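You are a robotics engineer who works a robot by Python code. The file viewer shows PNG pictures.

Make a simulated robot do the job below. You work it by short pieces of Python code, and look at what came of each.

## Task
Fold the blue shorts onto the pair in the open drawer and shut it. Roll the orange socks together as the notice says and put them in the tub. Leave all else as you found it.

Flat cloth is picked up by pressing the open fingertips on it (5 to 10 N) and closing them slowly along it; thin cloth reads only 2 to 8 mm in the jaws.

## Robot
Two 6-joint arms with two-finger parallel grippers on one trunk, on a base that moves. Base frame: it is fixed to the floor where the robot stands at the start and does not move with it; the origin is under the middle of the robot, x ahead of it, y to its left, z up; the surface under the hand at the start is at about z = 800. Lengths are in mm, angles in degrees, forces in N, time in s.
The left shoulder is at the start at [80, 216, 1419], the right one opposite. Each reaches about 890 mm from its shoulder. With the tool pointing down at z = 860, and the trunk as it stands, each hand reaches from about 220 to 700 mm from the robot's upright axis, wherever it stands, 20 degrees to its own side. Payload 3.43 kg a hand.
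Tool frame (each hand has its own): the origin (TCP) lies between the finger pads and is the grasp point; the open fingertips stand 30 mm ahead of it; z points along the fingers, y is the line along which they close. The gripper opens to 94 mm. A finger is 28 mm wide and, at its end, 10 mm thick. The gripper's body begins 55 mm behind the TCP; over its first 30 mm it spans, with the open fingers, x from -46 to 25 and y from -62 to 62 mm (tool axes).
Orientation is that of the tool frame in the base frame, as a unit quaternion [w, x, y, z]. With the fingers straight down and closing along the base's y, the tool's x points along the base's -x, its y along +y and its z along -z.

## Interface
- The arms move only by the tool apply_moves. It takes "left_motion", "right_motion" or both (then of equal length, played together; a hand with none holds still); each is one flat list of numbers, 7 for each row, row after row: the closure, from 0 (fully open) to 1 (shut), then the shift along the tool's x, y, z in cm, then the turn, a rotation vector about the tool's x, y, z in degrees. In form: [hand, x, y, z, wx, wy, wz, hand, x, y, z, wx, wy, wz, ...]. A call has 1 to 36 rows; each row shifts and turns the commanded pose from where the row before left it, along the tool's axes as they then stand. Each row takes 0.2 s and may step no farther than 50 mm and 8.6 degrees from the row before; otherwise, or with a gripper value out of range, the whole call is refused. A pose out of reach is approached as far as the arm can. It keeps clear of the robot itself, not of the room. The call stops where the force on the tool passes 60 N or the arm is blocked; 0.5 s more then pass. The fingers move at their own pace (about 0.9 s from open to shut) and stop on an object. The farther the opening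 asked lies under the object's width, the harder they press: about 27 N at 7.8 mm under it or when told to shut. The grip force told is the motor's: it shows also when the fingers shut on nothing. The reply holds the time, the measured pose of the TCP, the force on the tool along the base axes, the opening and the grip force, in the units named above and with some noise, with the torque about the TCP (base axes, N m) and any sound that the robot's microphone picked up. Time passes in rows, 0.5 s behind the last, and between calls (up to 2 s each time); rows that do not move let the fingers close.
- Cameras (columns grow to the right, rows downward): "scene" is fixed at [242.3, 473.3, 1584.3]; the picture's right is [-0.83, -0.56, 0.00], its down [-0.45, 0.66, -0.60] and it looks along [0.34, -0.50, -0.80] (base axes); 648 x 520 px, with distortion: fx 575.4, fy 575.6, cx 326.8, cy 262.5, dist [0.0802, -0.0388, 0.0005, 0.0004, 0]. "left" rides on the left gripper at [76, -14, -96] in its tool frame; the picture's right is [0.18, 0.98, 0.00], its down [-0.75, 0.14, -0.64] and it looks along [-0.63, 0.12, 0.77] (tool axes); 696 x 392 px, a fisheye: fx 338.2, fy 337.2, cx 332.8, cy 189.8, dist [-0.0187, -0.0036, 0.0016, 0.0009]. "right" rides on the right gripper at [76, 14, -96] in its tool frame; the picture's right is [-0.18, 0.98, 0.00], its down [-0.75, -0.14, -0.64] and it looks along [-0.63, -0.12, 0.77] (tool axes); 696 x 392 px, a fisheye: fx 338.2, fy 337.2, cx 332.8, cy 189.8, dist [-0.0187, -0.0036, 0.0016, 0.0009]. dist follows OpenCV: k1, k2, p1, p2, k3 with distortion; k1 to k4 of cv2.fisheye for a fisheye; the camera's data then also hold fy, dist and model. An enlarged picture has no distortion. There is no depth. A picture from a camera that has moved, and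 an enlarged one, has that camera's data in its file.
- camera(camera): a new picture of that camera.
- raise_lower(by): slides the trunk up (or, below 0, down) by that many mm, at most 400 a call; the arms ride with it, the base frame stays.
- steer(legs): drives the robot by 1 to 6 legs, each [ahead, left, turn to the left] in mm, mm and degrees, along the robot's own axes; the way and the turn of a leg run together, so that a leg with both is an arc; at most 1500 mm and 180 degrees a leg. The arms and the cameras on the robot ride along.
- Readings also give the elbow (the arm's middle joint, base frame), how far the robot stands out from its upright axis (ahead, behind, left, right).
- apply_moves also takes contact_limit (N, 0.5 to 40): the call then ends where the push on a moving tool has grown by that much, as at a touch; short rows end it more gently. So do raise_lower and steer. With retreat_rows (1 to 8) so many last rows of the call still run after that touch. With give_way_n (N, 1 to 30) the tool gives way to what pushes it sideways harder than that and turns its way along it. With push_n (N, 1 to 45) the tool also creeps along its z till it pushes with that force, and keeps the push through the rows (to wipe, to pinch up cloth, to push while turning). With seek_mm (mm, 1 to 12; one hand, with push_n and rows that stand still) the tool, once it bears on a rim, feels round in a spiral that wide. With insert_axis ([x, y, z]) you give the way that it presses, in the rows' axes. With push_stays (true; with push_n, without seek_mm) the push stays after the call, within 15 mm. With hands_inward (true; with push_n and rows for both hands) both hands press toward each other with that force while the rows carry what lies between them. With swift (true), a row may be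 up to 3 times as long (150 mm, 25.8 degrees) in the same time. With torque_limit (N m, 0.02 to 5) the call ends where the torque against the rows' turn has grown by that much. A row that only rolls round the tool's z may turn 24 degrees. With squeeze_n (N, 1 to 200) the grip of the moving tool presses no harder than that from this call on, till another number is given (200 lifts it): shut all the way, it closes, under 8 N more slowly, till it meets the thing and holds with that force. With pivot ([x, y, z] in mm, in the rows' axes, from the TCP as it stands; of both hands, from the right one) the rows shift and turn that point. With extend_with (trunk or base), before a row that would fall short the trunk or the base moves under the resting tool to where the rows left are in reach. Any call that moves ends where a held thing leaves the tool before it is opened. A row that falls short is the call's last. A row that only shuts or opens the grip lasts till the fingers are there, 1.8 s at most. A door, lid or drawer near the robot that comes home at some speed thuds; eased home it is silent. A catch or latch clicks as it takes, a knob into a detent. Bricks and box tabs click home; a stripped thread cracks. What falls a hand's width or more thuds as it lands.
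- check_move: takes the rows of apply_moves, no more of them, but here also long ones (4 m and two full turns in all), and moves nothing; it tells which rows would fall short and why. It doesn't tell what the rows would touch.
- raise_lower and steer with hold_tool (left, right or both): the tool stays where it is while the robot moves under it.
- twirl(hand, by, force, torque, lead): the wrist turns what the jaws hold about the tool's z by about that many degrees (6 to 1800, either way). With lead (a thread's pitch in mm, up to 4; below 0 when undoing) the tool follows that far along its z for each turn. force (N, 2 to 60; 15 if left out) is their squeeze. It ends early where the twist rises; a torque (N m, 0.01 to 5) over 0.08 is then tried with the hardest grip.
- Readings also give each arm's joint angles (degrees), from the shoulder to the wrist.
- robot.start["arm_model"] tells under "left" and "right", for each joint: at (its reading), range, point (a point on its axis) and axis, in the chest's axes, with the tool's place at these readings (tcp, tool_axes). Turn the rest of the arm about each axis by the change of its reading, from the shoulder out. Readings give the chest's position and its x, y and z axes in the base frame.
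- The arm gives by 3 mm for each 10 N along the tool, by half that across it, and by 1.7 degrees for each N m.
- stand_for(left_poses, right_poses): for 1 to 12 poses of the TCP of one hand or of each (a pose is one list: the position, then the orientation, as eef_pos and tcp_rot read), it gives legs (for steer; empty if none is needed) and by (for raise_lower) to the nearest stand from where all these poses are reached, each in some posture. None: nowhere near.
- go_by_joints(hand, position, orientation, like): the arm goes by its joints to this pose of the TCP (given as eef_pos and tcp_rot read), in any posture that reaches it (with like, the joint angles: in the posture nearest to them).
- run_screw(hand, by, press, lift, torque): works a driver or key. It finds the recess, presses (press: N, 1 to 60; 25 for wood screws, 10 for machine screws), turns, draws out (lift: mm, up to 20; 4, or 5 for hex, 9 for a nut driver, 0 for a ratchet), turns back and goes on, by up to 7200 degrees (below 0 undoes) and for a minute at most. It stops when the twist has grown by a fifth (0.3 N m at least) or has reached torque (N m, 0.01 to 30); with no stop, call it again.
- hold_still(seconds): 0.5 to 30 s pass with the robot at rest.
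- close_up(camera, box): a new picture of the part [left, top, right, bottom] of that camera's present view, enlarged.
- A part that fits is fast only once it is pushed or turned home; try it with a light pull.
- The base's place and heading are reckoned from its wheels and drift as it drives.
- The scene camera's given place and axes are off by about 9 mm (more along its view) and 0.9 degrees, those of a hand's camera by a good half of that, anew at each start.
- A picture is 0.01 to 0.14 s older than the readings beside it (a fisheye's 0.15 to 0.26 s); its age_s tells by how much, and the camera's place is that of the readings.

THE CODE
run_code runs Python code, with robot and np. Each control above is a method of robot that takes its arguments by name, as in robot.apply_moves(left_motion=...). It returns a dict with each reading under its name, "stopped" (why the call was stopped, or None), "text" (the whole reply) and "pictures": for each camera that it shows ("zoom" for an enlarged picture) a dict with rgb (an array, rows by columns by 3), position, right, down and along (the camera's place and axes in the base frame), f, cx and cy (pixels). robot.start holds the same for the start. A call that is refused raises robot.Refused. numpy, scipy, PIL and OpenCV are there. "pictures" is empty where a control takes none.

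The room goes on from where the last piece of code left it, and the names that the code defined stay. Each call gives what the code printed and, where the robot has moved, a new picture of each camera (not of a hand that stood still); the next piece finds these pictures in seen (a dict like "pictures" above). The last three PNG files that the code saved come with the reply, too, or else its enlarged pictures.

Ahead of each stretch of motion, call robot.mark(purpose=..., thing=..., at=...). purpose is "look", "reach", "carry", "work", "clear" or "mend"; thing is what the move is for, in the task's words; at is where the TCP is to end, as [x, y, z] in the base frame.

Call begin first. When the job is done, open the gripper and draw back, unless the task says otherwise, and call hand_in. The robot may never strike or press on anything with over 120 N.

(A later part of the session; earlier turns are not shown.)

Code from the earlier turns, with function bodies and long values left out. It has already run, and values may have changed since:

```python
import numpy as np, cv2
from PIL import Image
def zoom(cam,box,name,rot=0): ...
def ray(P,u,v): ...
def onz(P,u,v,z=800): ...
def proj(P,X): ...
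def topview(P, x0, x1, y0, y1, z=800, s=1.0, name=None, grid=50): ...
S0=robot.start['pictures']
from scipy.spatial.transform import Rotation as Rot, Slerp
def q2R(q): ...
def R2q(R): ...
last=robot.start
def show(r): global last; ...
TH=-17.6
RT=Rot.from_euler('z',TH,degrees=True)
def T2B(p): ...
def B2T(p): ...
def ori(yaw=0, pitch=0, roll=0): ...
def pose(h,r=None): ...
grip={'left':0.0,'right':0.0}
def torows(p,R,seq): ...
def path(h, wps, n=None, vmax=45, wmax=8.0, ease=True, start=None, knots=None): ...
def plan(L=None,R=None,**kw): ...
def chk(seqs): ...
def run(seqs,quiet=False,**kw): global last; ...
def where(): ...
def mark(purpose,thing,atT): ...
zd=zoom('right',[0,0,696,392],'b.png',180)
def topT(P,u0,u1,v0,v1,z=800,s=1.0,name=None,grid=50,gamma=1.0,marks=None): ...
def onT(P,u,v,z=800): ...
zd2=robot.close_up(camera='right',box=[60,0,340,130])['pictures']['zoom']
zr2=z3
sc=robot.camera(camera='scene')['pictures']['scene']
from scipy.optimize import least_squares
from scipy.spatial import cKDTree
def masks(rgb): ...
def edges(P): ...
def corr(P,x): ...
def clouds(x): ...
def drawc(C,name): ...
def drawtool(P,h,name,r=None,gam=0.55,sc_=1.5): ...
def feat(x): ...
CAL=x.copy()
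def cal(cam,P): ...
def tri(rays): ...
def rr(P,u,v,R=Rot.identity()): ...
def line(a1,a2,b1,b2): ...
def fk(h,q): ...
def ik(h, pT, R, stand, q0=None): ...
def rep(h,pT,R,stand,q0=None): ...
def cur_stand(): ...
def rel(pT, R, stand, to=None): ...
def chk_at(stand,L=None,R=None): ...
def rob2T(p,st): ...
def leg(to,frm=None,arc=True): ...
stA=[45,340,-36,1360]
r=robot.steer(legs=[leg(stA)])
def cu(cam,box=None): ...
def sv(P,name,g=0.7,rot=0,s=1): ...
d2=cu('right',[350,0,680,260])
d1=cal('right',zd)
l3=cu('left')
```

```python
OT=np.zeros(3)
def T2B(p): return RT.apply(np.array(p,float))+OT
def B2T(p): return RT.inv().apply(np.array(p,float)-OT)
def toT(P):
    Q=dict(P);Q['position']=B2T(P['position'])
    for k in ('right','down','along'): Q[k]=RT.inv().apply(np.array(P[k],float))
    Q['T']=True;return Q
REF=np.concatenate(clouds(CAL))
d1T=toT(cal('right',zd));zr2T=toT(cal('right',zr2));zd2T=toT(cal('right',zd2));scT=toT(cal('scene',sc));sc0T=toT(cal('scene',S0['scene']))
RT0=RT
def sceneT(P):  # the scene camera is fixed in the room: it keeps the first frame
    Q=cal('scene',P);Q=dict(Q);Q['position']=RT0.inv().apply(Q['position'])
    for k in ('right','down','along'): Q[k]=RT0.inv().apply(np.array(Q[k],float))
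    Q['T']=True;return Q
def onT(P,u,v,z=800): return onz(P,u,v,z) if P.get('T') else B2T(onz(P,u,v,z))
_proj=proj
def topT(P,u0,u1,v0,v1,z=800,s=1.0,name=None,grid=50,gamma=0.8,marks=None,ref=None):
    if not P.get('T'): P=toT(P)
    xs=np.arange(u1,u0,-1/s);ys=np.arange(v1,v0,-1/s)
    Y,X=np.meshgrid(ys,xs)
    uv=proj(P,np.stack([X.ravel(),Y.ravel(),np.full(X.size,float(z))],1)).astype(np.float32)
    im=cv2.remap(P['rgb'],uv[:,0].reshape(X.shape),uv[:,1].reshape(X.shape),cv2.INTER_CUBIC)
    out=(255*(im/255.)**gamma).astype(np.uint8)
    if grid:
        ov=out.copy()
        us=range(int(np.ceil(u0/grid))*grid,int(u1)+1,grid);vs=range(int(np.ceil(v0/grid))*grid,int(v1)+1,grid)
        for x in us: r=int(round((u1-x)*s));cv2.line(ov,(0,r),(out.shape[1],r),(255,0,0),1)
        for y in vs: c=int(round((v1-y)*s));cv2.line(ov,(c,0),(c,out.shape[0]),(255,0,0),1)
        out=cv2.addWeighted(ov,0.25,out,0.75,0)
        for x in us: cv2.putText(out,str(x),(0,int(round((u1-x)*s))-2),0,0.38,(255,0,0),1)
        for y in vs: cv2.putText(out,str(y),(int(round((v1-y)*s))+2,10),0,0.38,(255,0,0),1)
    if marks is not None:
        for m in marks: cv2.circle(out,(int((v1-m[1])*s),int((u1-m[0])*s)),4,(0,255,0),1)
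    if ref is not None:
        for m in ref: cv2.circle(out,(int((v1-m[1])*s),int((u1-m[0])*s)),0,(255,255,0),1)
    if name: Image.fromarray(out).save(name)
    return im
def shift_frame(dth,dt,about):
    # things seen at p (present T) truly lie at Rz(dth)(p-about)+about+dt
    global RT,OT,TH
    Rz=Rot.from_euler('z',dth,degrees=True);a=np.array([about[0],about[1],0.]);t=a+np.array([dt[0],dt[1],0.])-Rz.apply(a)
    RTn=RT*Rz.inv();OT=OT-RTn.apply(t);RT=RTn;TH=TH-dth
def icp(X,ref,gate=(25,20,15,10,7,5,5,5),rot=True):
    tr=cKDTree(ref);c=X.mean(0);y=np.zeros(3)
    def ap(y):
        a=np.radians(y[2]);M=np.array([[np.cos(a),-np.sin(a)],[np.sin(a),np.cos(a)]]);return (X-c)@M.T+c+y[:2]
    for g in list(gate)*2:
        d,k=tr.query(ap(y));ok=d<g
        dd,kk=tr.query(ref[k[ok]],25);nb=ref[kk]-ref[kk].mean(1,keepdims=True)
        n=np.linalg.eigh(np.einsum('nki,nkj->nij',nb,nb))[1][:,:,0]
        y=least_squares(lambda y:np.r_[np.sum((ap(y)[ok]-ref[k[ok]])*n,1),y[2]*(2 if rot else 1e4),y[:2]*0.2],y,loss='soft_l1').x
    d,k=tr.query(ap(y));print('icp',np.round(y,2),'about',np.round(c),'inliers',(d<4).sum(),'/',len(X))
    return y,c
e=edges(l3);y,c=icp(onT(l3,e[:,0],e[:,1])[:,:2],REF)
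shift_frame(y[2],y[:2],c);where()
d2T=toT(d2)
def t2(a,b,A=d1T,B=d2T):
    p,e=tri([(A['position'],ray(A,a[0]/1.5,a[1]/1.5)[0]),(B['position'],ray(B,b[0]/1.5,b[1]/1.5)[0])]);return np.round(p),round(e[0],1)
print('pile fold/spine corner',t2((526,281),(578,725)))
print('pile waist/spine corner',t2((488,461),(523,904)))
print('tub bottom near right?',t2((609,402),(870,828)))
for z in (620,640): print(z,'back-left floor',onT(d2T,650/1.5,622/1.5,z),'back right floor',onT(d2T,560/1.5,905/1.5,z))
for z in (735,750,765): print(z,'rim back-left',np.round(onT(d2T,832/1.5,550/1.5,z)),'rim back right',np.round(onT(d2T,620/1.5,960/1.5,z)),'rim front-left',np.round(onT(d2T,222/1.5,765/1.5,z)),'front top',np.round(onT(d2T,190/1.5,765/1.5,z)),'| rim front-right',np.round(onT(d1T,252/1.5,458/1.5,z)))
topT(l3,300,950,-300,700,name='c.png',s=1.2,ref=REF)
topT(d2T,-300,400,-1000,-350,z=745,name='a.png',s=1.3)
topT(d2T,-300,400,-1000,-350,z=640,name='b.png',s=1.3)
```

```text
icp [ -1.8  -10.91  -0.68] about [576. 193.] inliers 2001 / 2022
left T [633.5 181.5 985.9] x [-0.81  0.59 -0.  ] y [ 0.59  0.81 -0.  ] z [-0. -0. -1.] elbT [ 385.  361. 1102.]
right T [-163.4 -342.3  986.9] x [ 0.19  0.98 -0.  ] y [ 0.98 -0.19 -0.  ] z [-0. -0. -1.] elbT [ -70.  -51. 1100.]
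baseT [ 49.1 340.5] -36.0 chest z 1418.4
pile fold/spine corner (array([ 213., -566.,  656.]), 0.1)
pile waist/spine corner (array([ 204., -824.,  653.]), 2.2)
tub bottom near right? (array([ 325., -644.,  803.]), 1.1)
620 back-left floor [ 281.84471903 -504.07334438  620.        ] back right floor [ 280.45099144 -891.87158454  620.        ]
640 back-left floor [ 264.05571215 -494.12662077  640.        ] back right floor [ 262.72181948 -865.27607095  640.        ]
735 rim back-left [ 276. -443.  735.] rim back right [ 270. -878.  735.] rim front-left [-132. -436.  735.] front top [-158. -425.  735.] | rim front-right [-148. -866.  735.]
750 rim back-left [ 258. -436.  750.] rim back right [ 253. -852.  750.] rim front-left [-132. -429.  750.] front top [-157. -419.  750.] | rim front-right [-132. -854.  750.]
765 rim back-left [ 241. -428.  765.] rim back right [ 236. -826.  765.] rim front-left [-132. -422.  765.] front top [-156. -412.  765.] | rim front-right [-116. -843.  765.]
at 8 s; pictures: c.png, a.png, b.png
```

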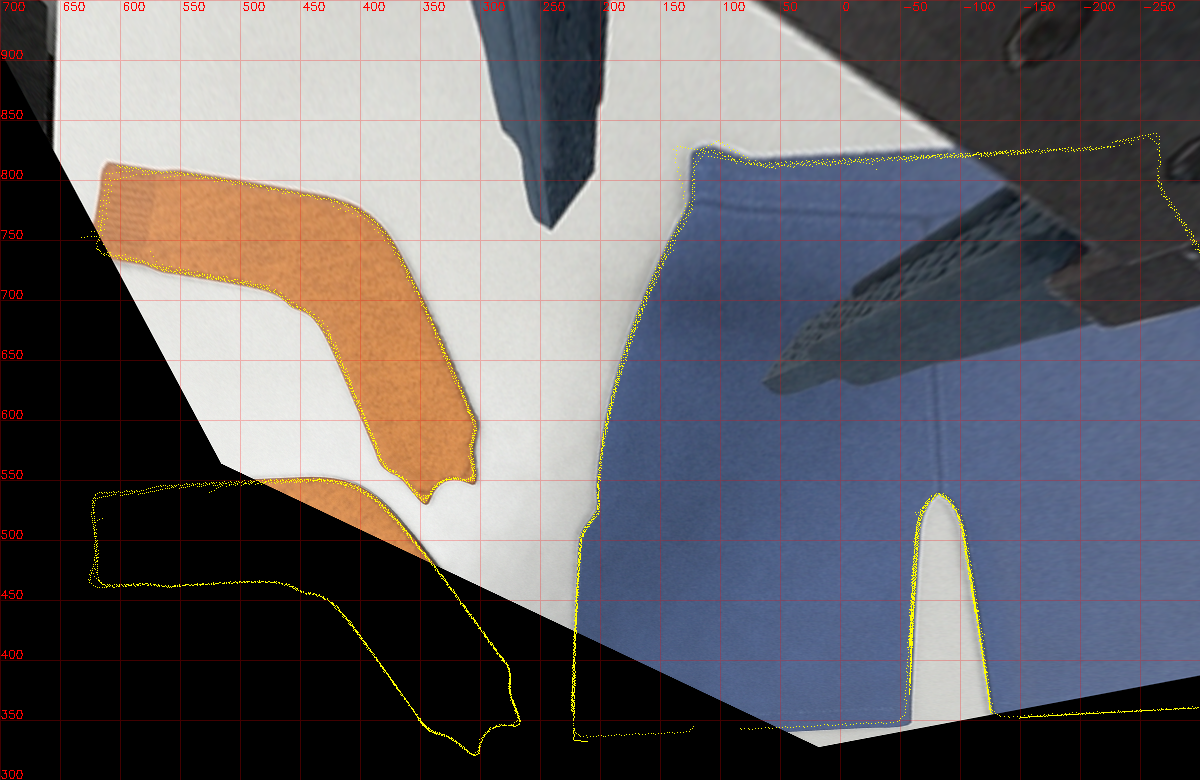

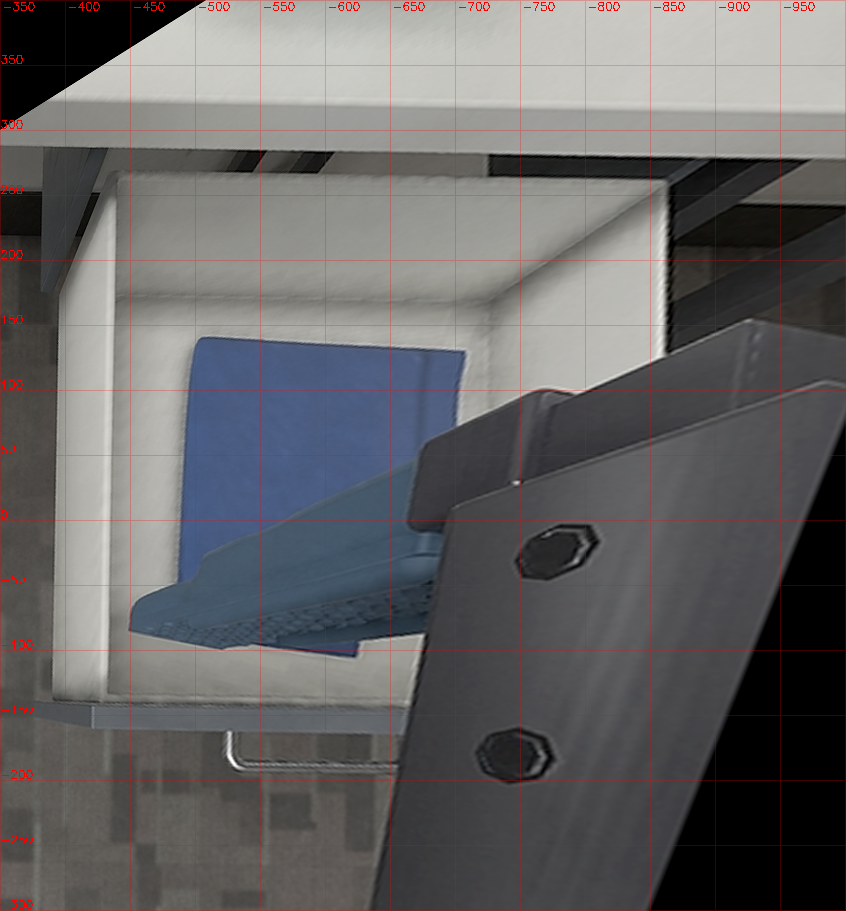

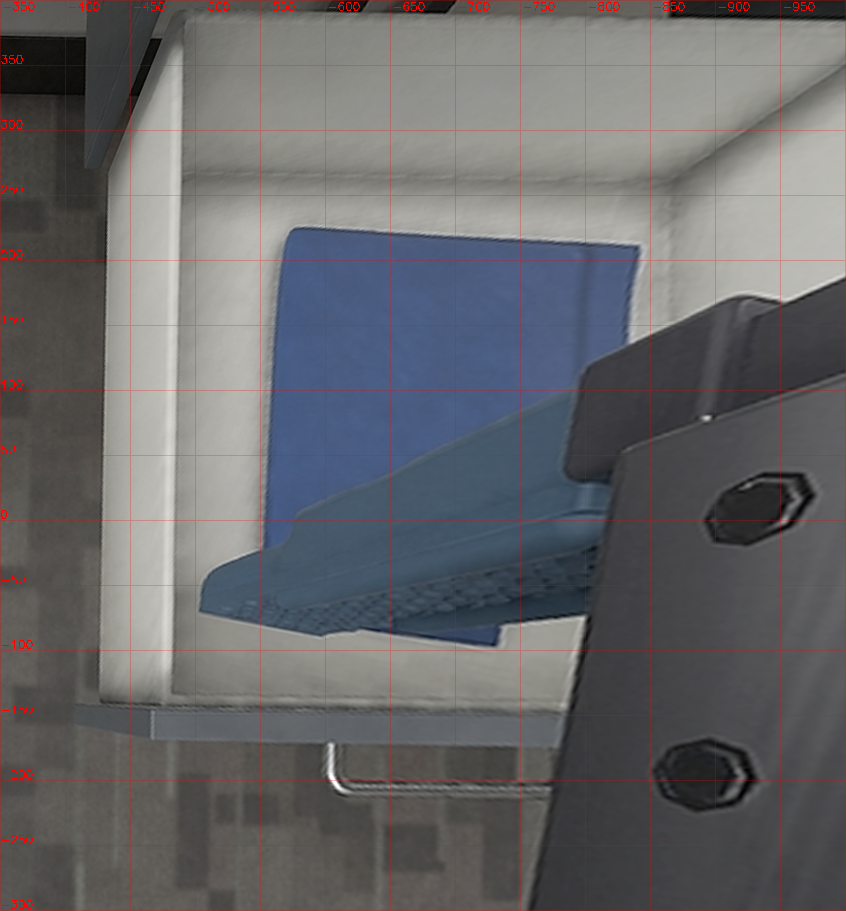

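```python
def cu(cam,box=None):
    box=box or ([0,0,696,392] if cam!='scene' else [0,0,648,520])
    P=robot.close_up(camera=cam,box=box)['pictures']['zoom']
    return sceneT(P) if cam=='scene' else toT(cal(cam,P))
def cam(c):
    P=robot.camera(camera=c)['pictures'][c]
    return sceneT(P) if c=='scene' else toT(cal(c,P))
def cl(w): return 1-w/94.
def simchk(seqs,stand=None,every=1):
    st=stand or cur_stand()
    for h,s in seqs.items():
        q=np.array(last[h+'_joint angles']);out=[]
        for i,(p,R,g) in enumerate(s):
            q,e,W,C=ik(h,B2T(p),R,st,q);out.append(np.r_[e,q[[0,1,3,4,5,6]],W[3][2]])
        o=np.array(out);print(h,'max err %.1f'%o[:,0].max(),'qmin',np.round(o[:,1:7].min(0)),'qmax',np.round(o[:,1:7].max(0)),'elbow z min',round(o[:,7].min()))
def ok(seqs):
    r=chk(seqs);return 'every row is in reach' in r['text'] and 'fall short' not in r['text']
mark('reach','blue shorts, left leg',[378,200,880])
r=robot.raise_lower(by=-58);show(r);where()
Lp=np.array([770,103,834.]);Rp=np.array([379,203,835.])
s=plan(L=[([710,150,910],ori(-56,24),0.2),(Lp+[-6,14,38],ori(-70,40),cl(54))],
       R=[([80,-365,925],ori(-92,3),0),([320,-240,915],ori(-88,5),0.1),([425,-10,900],ori(-88,8),0.3),(Rp+[0,0,40],ori(-90,12),cl(54))])
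simchk(s)
if ok(s):
    r=run(s)
    pl_=cu('left');pr_=cu('right')
    topT(pl_,650,900,-50,200,name='a.png',s=3,grid=25,ref=REF);topT(pr_,250,500,50,300,name='b.png',s=3,grid=25,ref=REF)
```

```text
stopped None | time_s 9.4 | robot x, y, heading [151.0, 314.1, -52.9] | chest position [148.0, 313.0, 1361.0] | stands out [610.0, 340.0, 380.0, 720.0] | 
left [663.4  -9.1 928.8] [0.    0.445 0.895 0.   ] F [-2.6, -0.2, 1.3] w 93.9 g 0.0 J [0.2, 23.9, 0.0, 89.0, 0.0, -112.8, -0.1] elb [477.0, 235.0, 1045.0]
right [-251.  -278.3  928.8] [ 0.     0.858  0.514 -0.001] F [-2.5, 0.0, -0.4] w 93.9 g 0.2 J [71.8, 23.2, 0.0, 90.0, 0.0, -113.2, -6.5] elb [-77.0, -26.0, 1043.0]
left T [633.3 180.3 928.8] x [-0.81  0.59  0.  ] y [0.59 0.81 0.  ] z [ 0.  0. -1.] elbT [ 384.  360. 1045.]
right T [-163.2 -343.4  928.8] x [ 0.19  0.98 -0.  ] y [ 0.98 -0.19 -0.  ] z [-0. -0. -1.] elbT [ -70.  -51. 1043.]
baseT [ 49.  340.4] -36.0 chest z 1361.0
left max err 0.0 qmin [  -0.   23.   60.    0. -112.  -52.] qmax [ 11.  30.  89.  30. -63.  -0.] elbow z min 1042
right max err 0.0 qmin [ -54.   10.   88.  -12. -113.   -5.] qmax [  70.   23.   98.    0. -108.  104.] elbow z min 1011
rows 24 check: every row is in reach
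stopped None | time_s 15.5 | robot x, y, heading [151.0, 314.1, -52.9] | chest position [148.1, 312.9, 1361.0] | stands out [760.0, 340.0, 380.0, 380.0] | 
left [ 770.  -107.4  871. ] [ 0.248  0.645  0.683 -0.235] F [-0.3, 1.7, -1.2] w 54.0 g 0.1 J [11.0, 30.0, 0.0, 59.9, 30.7, -62.8, -52.4] elb [527.0, 237.0, 1066.0]
right [426.3  85.9 875.1] [ 0.064  0.799  0.592 -0.082] F [-1.6, 0.8, 0.1] w 54.0 g 0.0 J [-54.0, 10.2, 0.0, 98.2, -12.4, -111.3, 103.7] elb [124.0, 121.0, 1011.0]
TEXT: left joints allow a turn about the tool's z of: [120.0, -220.0] / right joints allow a turn about the tool's z of: [60.0, -270.0]
left T [763.9 117.3 871. ] x [-0.26  0.72 -0.64] y [ 0.94  0.34 -0.  ] z [ 0.22 -0.6  -0.77] elbT [ 431.  376. 1066.]
right T [378.8 202.2 875.1] x [ 0.    0.98 -0.21] y [1.   0.   0.01] z [ 0.01 -0.21 -0.98] elbT [  79.  148. 1011.]
baseT [ 49.  340.4] -36.0 chest z 1361.0
at 15 s; pictures: scene, right, left, a.png, b.png
```

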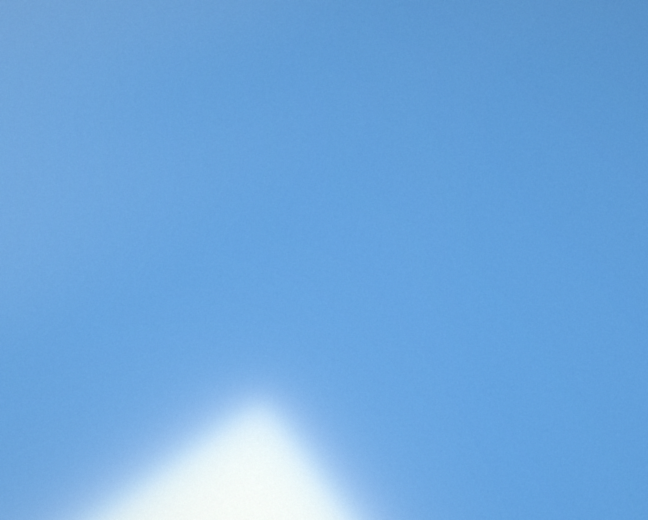

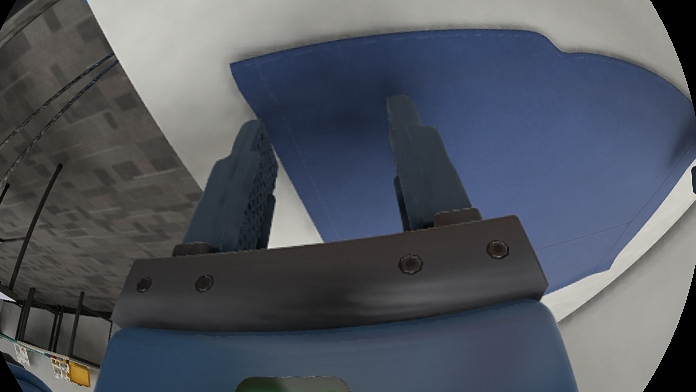

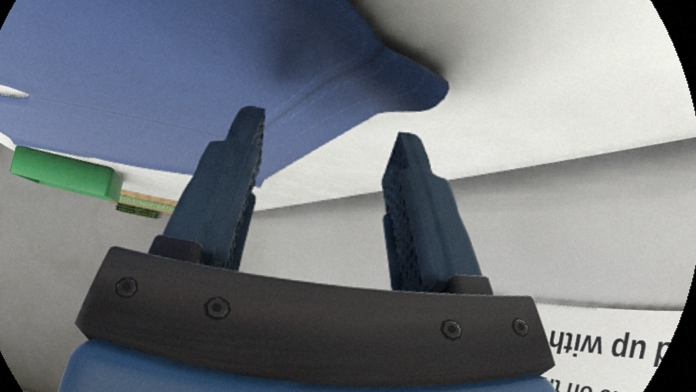

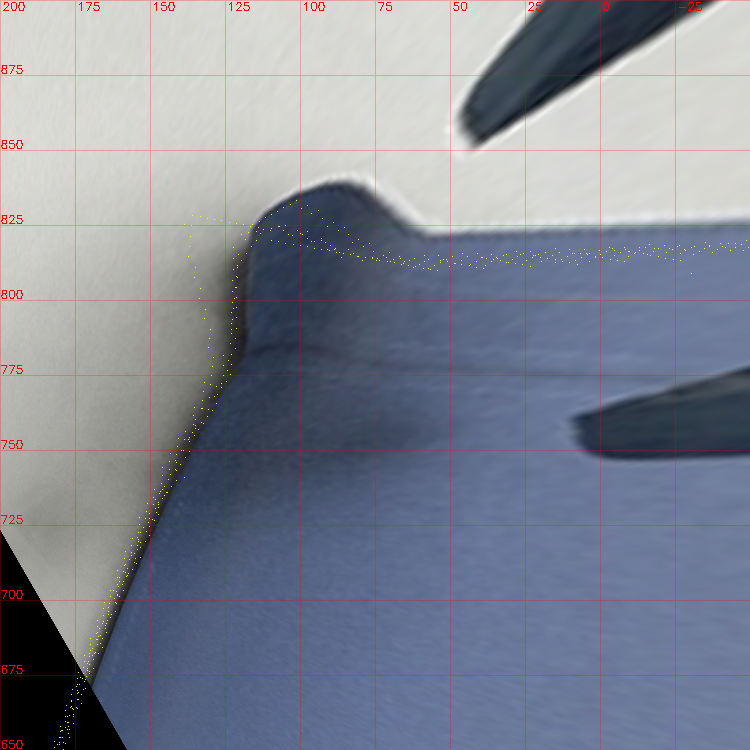

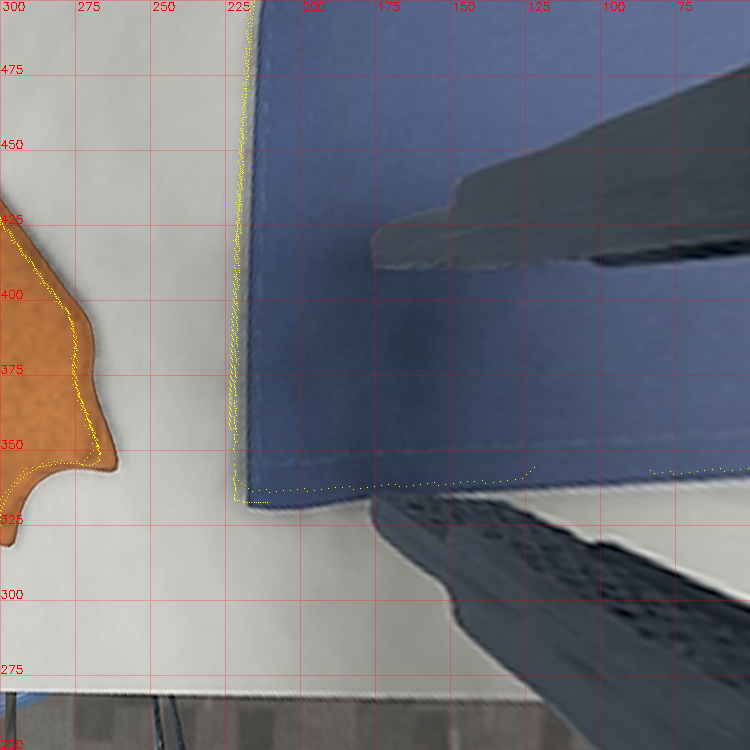

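```python
Lp=np.array([771,101,838.]);Rp=np.array([378,195,839.])
mark('reach','blue shorts, left leg',[378,195,834])
s=plan(L=[(Lp,ori(-70,40),cl(54))],R=[(Rp,ori(-90,12),cl(54))],n=3)
r=run(s,quiet=True)
def still(h,n,g=None): return [grip[h] if g is None else g,0,0,0,0,0,0]*n
r=robot.apply_moves(left_motion=still('left',6),right_motion=still('right',6),push_n=8);show(r);where()
```

```text
stopped None | time_s 18.0 | robot x, y, heading [151.0, 314.2, -52.9] | chest position [146.8, 314.3, 1361.1] | stands out [780.0, 340.0, 380.0, 380.0] | 
left [ 773.  -130.2  834.6] [ 0.251  0.648  0.679 -0.236] F [-4.1, 3.6, 3.4] w 54.0 g 0.1 J [9.4, 36.7, 0.0, 41.2, 34.4, -51.8, -59.2] elb [547.0, 210.0, 1093.0]
right [423.   79.2 834.6] [ 0.061  0.798  0.593 -0.085] F [-1.0, 1.4, 8.5] w 54.0 g 0.1 J [-52.9, 9.1, 0.0, 92.1, -11.8, -104.7, 104.1] elb [118.0, 119.0, 1009.0]
TEXT: left joints allow a turn about the tool's z of: [110.0, -230.0] / right joints allow a turn about the tool's z of: [60.0, -270.0]
left T [773.4  96.3 834.6] x [-0.25  0.72 -0.65] y [0.94 0.34 0.  ] z [ 0.22 -0.61 -0.76] elbT [ 458.  356. 1093.]
right T [377.6 194.8 834.6] x [-0.    0.98 -0.21] y [ 1.  0. -0.] z [-0.   -0.21 -0.98] elbT [  74.  144. 1009.]
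baseT [ 49.  340.5] -36.0 chest z 1361.1
at 18 s; pictures: scene, right, left
```

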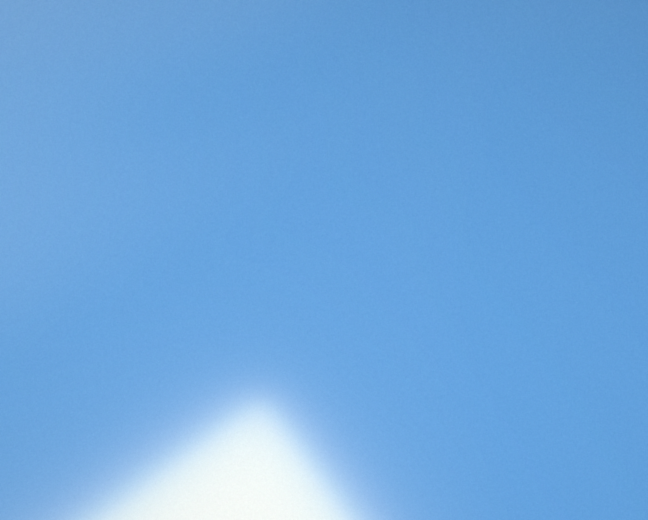

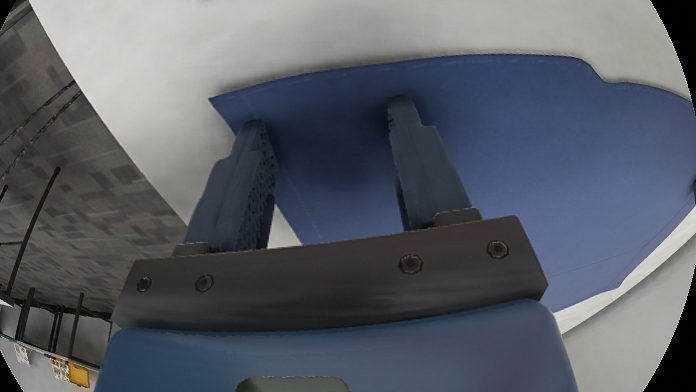

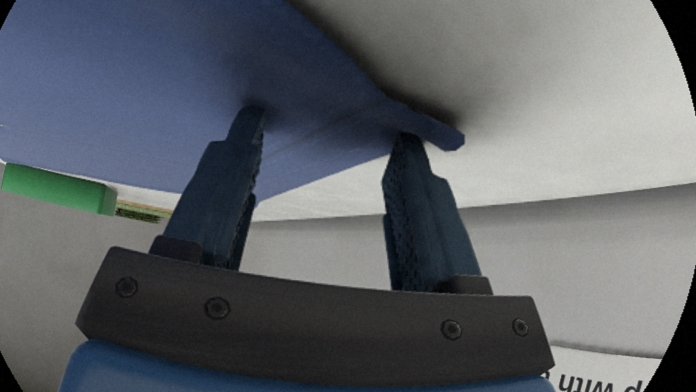

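```python
def closing(h,n=10,dy=0.,hold=3,g1=1.0,dx=0.):
    rows=[]
    for i in range(n): rows+=[grip[h]+(g1-grip[h])*(i+1)/n,dx/10/n,dy/10/n,0,0,0,0]
    return rows+[g1,0,0,0,0,0,0]*hold
mark('work','blue shorts, pinch the left leg',[398,195,834])
r=robot.apply_moves(left_motion=closing('left',dy=-20),right_motion=closing('right',dy=20),push_n=8);grip['left']=grip['right']=1.0;show(r);where()
```

```text
stopped None | time_s 20.8 | robot x, y, heading [151.0, 314.1, -52.9] | chest position [146.4, 314.5, 1361.1] | stands out [760.0, 340.0, 380.0, 380.0] | 
left [ 754.4 -133.9  834.6] [ 0.255  0.646  0.68  -0.235] F [2.1, 1.4, 8.9] w 6.8 g 6.4 J [7.7, 33.4, 0.0, 47.0, 32.6, -52.4, -55.6] elb [530.0, 216.0, 1079.0]
right [441.5  72.9 834.5] [ 0.061  0.8    0.591 -0.085] F [-3.0, 0.3, 10.3] w 9.1 g 27.1 J [-52.0, 12.2, 0.0, 88.0, -11.8, -103.6, 103.6] elb [137.0, 118.0, 1015.0]
TEXT: left joints allow a turn about the tool's z of: [110.0, -220.0] / right joints allow a turn about the tool's z of: [60.0, -270.0]
left T [756.7  87.4 834.6] x [-0.25  0.72 -0.65] y [0.94 0.34 0.01] z [ 0.23 -0.61 -0.76] elbT [ 440.  357. 1079.]
right T [397.1 194.2 834.5] x [ 0.    0.98 -0.21] y [ 1. -0. -0.] z [-0.   -0.21 -0.98] elbT [  93.  149. 1015.]
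baseT [ 49.  340.4] -36.0 chest z 1361.1
at 21 s; pictures: scene, right, left
```

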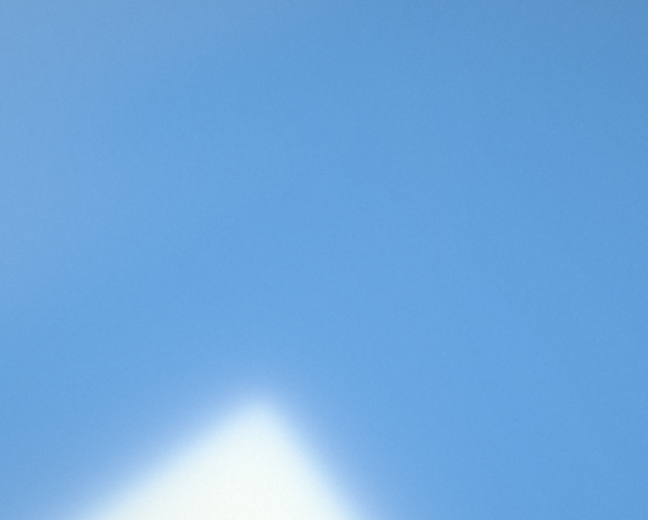

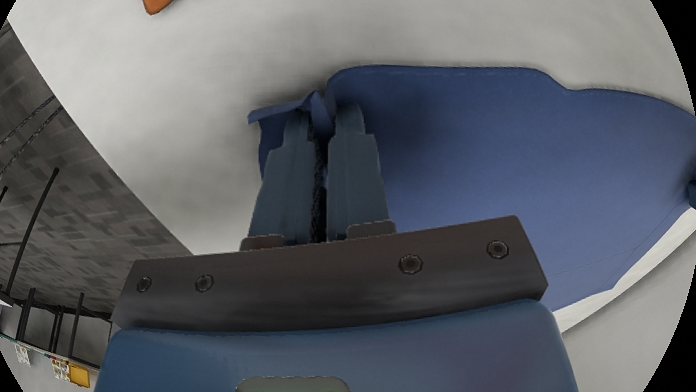

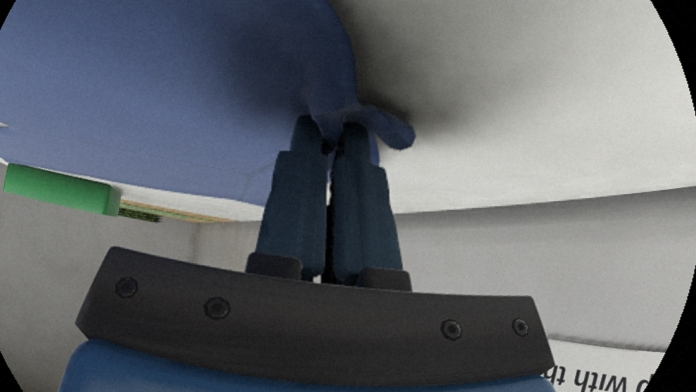

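```python
r=robot.camera(camera='left');print(r.get('left_gripper_width'),r.get('left_grip_force'))
s=plan(L=[([756,80,868],ori(-70,40),1),([754,48,920],ori(-72,35),1)],R=[([398,182,885],ori(-90,8,4),1),([402,138,952],ori(-90,0,13),1)],vmax=22)
simchk(s)
mark('work','fold blue shorts leg on leg',[425,-365,870])
if ok(s):
    r=run(s)
    sv(cu('left'),'a.png',rot=180);sv(cu('right'),'b.png',rot=180)
```

```text
None None
left max err 0.0 qmin [  3.  32.  50.  23. -68. -54.] qmax [  7.  37.  59.  31. -54. -43.] elbow z min 1074
right max err 0.0 qmin [ -52.    8.   91.  -11. -111.   93.] qmax [ -39.   11.  116.   -1. -105.  103.] elbow z min 1007
rows 7 check: every row is in reach
stopped None | time_s 22.7 | robot x, y, heading [151.0, 314.1, -52.9] | chest position [148.5, 312.7, 1361.0] | stands out [770.0, 340.0, 380.0, 380.0] | 
left [ 739.5 -172.   913.8] [ 0.208  0.67   0.681 -0.211] F [-4.4, 2.8, -1.6] w 5.7 g 3.9 J [3.4, 38.0, 0.0, 56.0, 23.3, -68.1, -43.3] elb [532.0, 187.0, 1098.0]
right [430.2  16.6 948.2] [0.089 0.797 0.593 0.065] F [-2.9, -0.6, -1.6] w 9.1 g 27.5 J [-39.1, 7.9, 0.0, 114.9, -0.7, -110.2, 92.5] elb [108.0, 99.0, 1007.0]
TEXT: left joints allow a turn about the tool's z of: [130.0, -210.0] / right joints allow a turn about the tool's z of: [80.0, -260.0]
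left T [753.5  46.6 913.8] x [-0.26  0.78 -0.57] y [ 0.95  0.3  -0.01] z [ 0.17 -0.54 -0.82] elbT [ 451.  330. 1098.]
right T [402.7 137.  948.2] x [-0.  1. -0.] y [0.98 0.   0.22] z [ 0.22 -0.   -0.98] elbT [  70.  122. 1007.]
baseT [ 49.  340.4] -36.0 chest z 1361.0
at 23 s; pictures: scene, right, left, a.png, b.png
```

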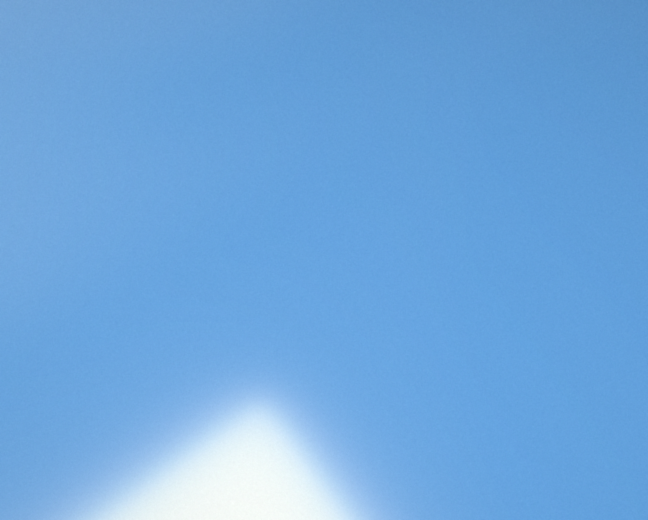

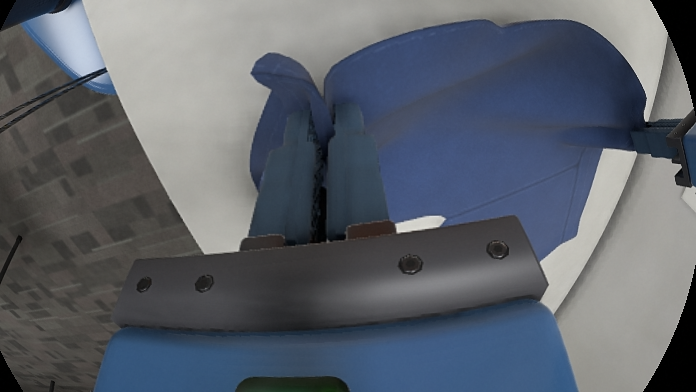

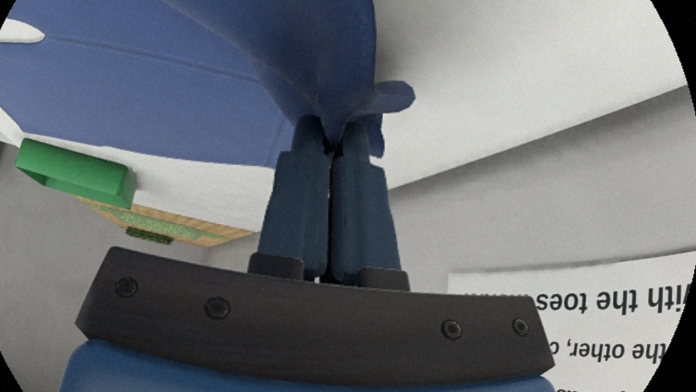

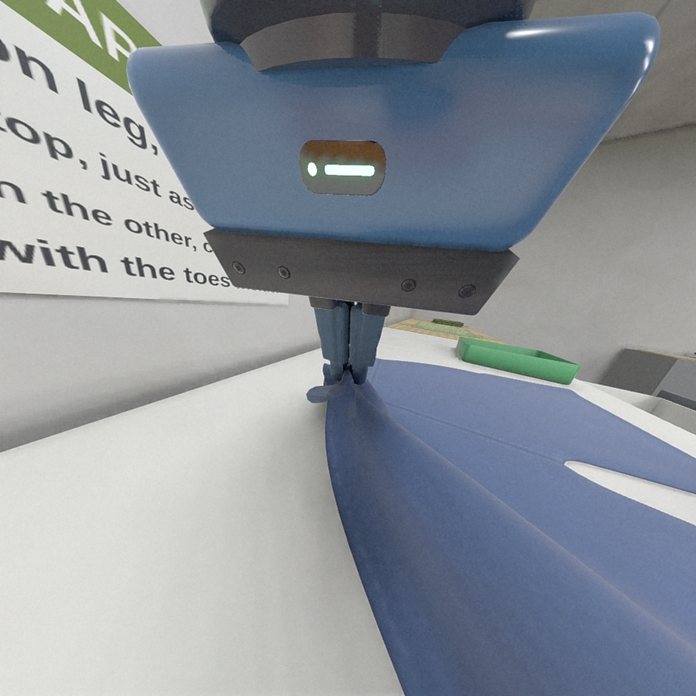

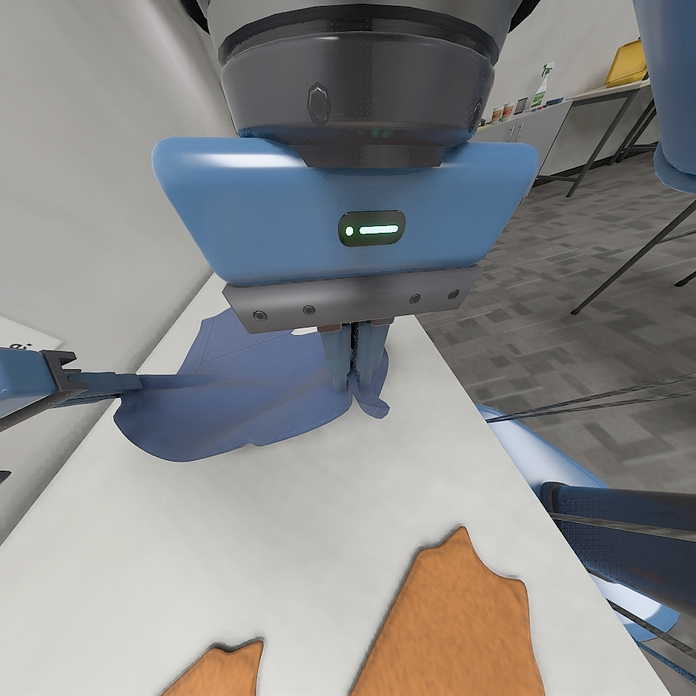

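```python
r=robot.steer(legs=[leg([47,140,-36])],hold_tool='left');show(r);where()
sv(cu('left'),'a.png',rot=180);sv(cu('right'),'b.png',rot=180)
```

```text
stopped None | time_s 27.5 | robot x, y, heading [85.4, 120.4, -52.8] | chest position [85.5, 121.6, 1361.0] | stands out [660.0, 400.0, 470.0, 350.0] | 
left [ 737.8 -171.   914.2] [ 0.209  0.669  0.681 -0.212] F [-2.9, 0.5, -1.3] w 5.7 g 3.6 J [23.5, 23.4, 0.0, 80.4, 29.7, -85.7, -57.1] elb [461.0, 101.0, 1043.0]
right [ 368.  -174.1  948.1] [0.088 0.797 0.594 0.065] F [-2.3, 0.8, -1.3] w 9.1 g 26.7 J [-39.2, 7.9, 0.0, 114.9, -0.8, -110.2, 92.5] elb [46.0, -93.0, 1007.0]
left T [751.6  47.1 914.2] x [-0.26  0.78 -0.57] y [ 0.95  0.31 -0.01] z [ 0.17 -0.54 -0.82] elbT [ 408.  227. 1043.]
right T [398.7 -63.5 948.1] x [-0.01  1.   -0.  ] y [0.98 0.01 0.22] z [ 0.22  0.   -0.98] elbT [  67.  -80. 1007.]
baseT [ 42.6 136. ] -35.9 chest z 1361.0
at 28 s; pictures: scene, right, a.png, b.png
```

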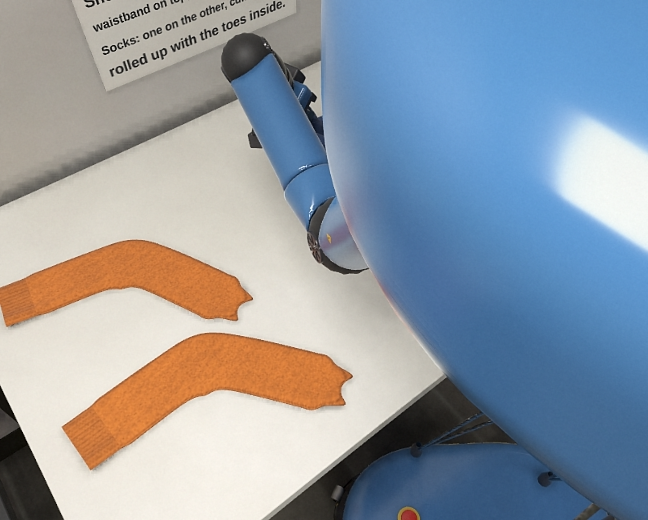

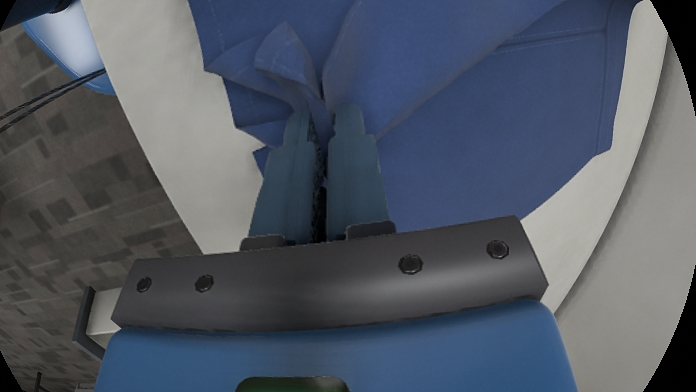

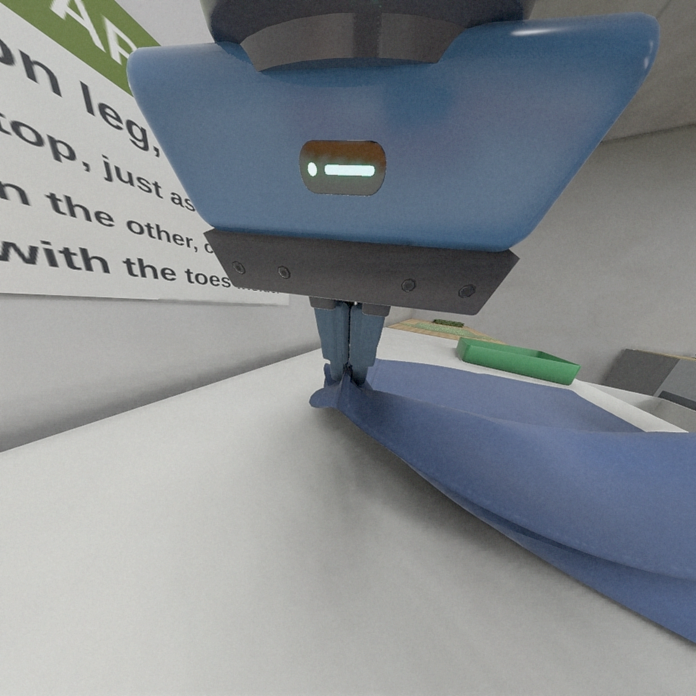

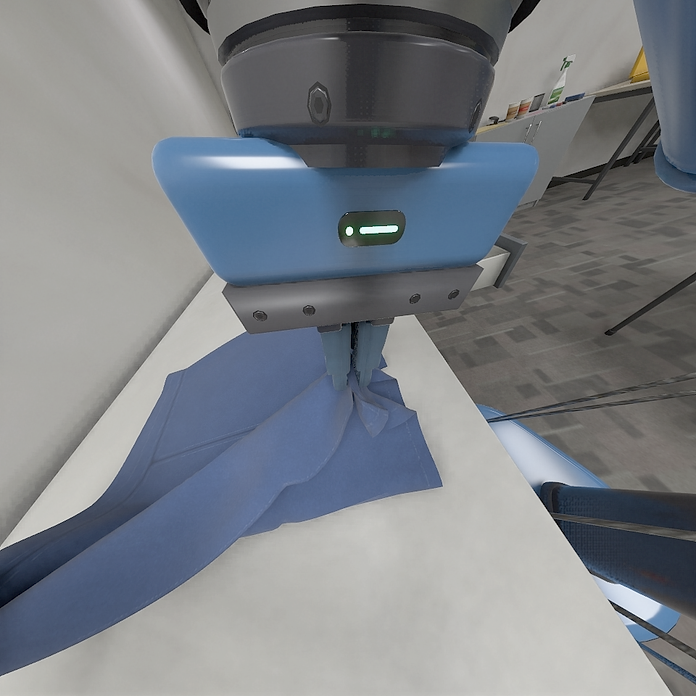

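```python
s=plan(L=[([750,25,918],ori(-83,-25,12),1)],R=[([404,-88,945],ori(-88,-42,14),1)])
simchk(s)
if ok(s):
    r=run(s)
    sv(cu('left'),'a.png',rot=180);sv(cu('right'),'b.png',rot=180)
```

```text
left max err 0.0 qmin [   2.   24.   51.  -27. -101.  -56.] qmax [ 22.  42.  80.  27. -87. -50.] elbow z min 1045
right max err 0.0 qmin [ -38.    8.  100.    2. -110.   80.] qmax [ -16.   11.  115.   47. -109.   92.] elbow z min 1007
rows 9 check: every row is in reach
stopped None | time_s 29.9 | robot x, y, heading [85.4, 120.4, -52.8] | chest position [85.4, 121.5, 1361.0] | stands out [710.0, 400.0, 350.0, 350.0] | 
left [ 729.5 -191.6  918.4] [-0.058  0.729  0.641  0.231] F [-3.3, 1.1, -2.6] w 5.7 g 2.9 J [1.8, 41.8, 0.0, 52.0, -26.9, -101.0, -49.8] elb [475.0, -21.0, 1116.0]
right [ 365.6 -199.6  945.2] [-0.125  0.71   0.598  0.35 ] F [-1.3, -1.0, -2.8] w 9.1 g 26.9 J [-15.9, 11.1, 0.0, 100.1, 46.8, -109.7, 80.1] elb [47.0, -136.0, 1013.0]
TEXT: left joints allow a turn about the tool's z of: [120.0, -220.0] / right joints allow a turn about the tool's z of: [90.0, -250.0]
left T [749.6  24.9 918.4] x [-0.2   0.89  0.41] y [0.97 0.12 0.21] z [ 0.14  0.44 -0.89] elbT [ 457.  114. 1116.]
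right T [403.8 -88.6 945.2] x [-0.18  0.74  0.65] y [0.97 0.03 0.24] z [ 0.16  0.67 -0.72] elbT [  81. -120. 1013.]
baseT [ 42.6 136. ] -35.9 chest z 1361.0
at 30 s; pictures: scene, right, left, a.png, b.png
```

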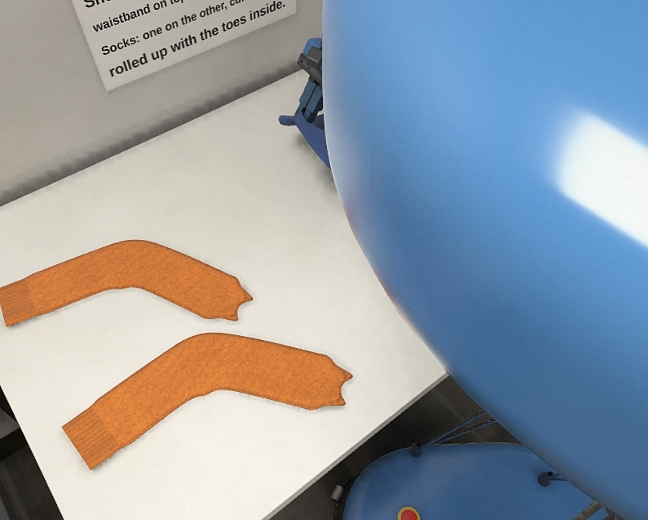

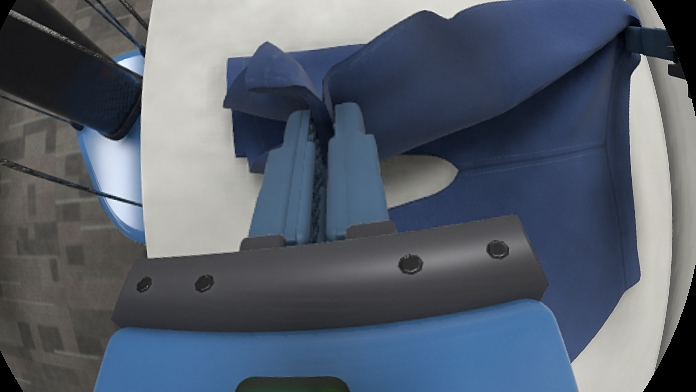

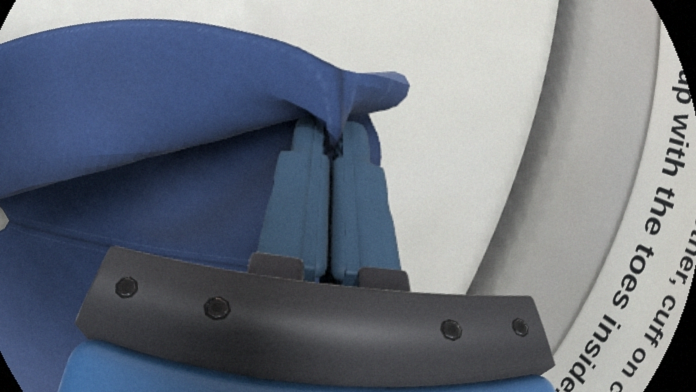

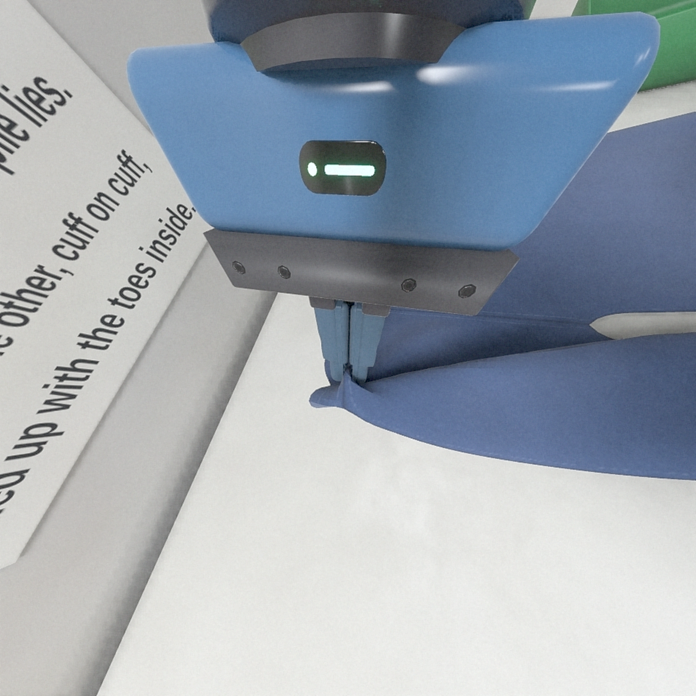

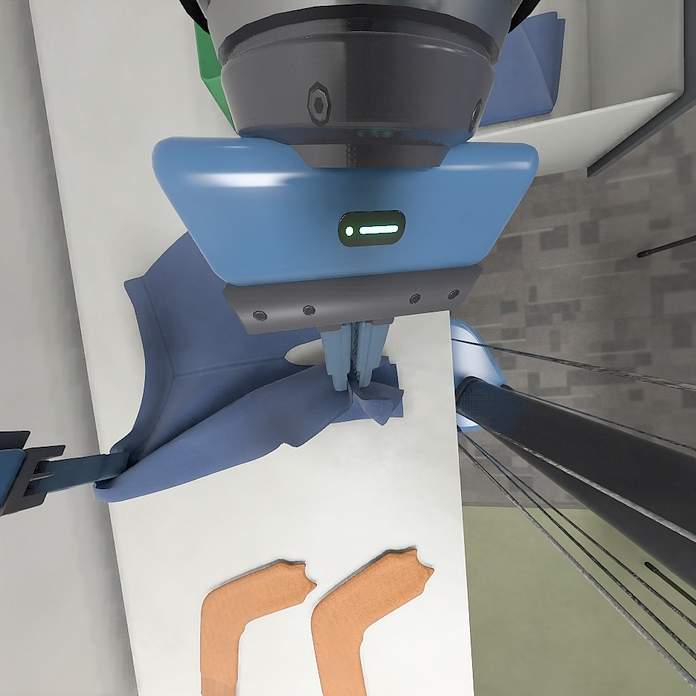

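```python
r=robot.steer(legs=[leg([45,-80,-36])]);show(r);where()
pl_=cu('left');pr_=cu('right')
sv(pl_,'a.png',rot=180);sv(pr_,'b.png',rot=180)
topT(pr_,230,900,-600,450,name='c.png',s=1.2,ref=REF)
```

```text
stopped None | time_s 32.8 | robot x, y, heading [21.8, -81.9, -52.7] | chest position [24.8, -83.1, 1361.0] | stands out [720.0, 370.0, 370.0, 370.0] | 
left [ 668.9 -395.8  918.1] [-0.06   0.728  0.642  0.233] F [-2.3, 1.1, -2.9] w 5.7 g 4.0 J [1.7, 42.1, 0.0, 51.5, -27.1, -101.0, -49.6] elb [414.0, -226.0, 1117.0]
right [ 305.4 -403.5  945. ] [-0.125  0.71   0.598  0.351] F [-1.0, -1.0, -2.0] w 8.7 g 26.4 J [-16.0, 11.1, 0.0, 100.2, 46.8, -109.7, 80.1] elb [-14.0, -340.0, 1013.0]
left T [ 751.1 -188.1  918.1] x [-0.2   0.89  0.42] y [0.97 0.12 0.21] z [ 0.14  0.45 -0.88] elbT [ 458. -100. 1117.]
right T [ 405.6 -301.2  945. ] x [-0.18  0.74  0.65] y [0.97 0.03 0.24] z [ 0.16  0.67 -0.72] elbT [  82. -333. 1013.]
baseT [ 40.6 -76.1] -35.8 chest z 1361.0
at 33 s; pictures: scene, right, left, a.png, b.png, c.png
```

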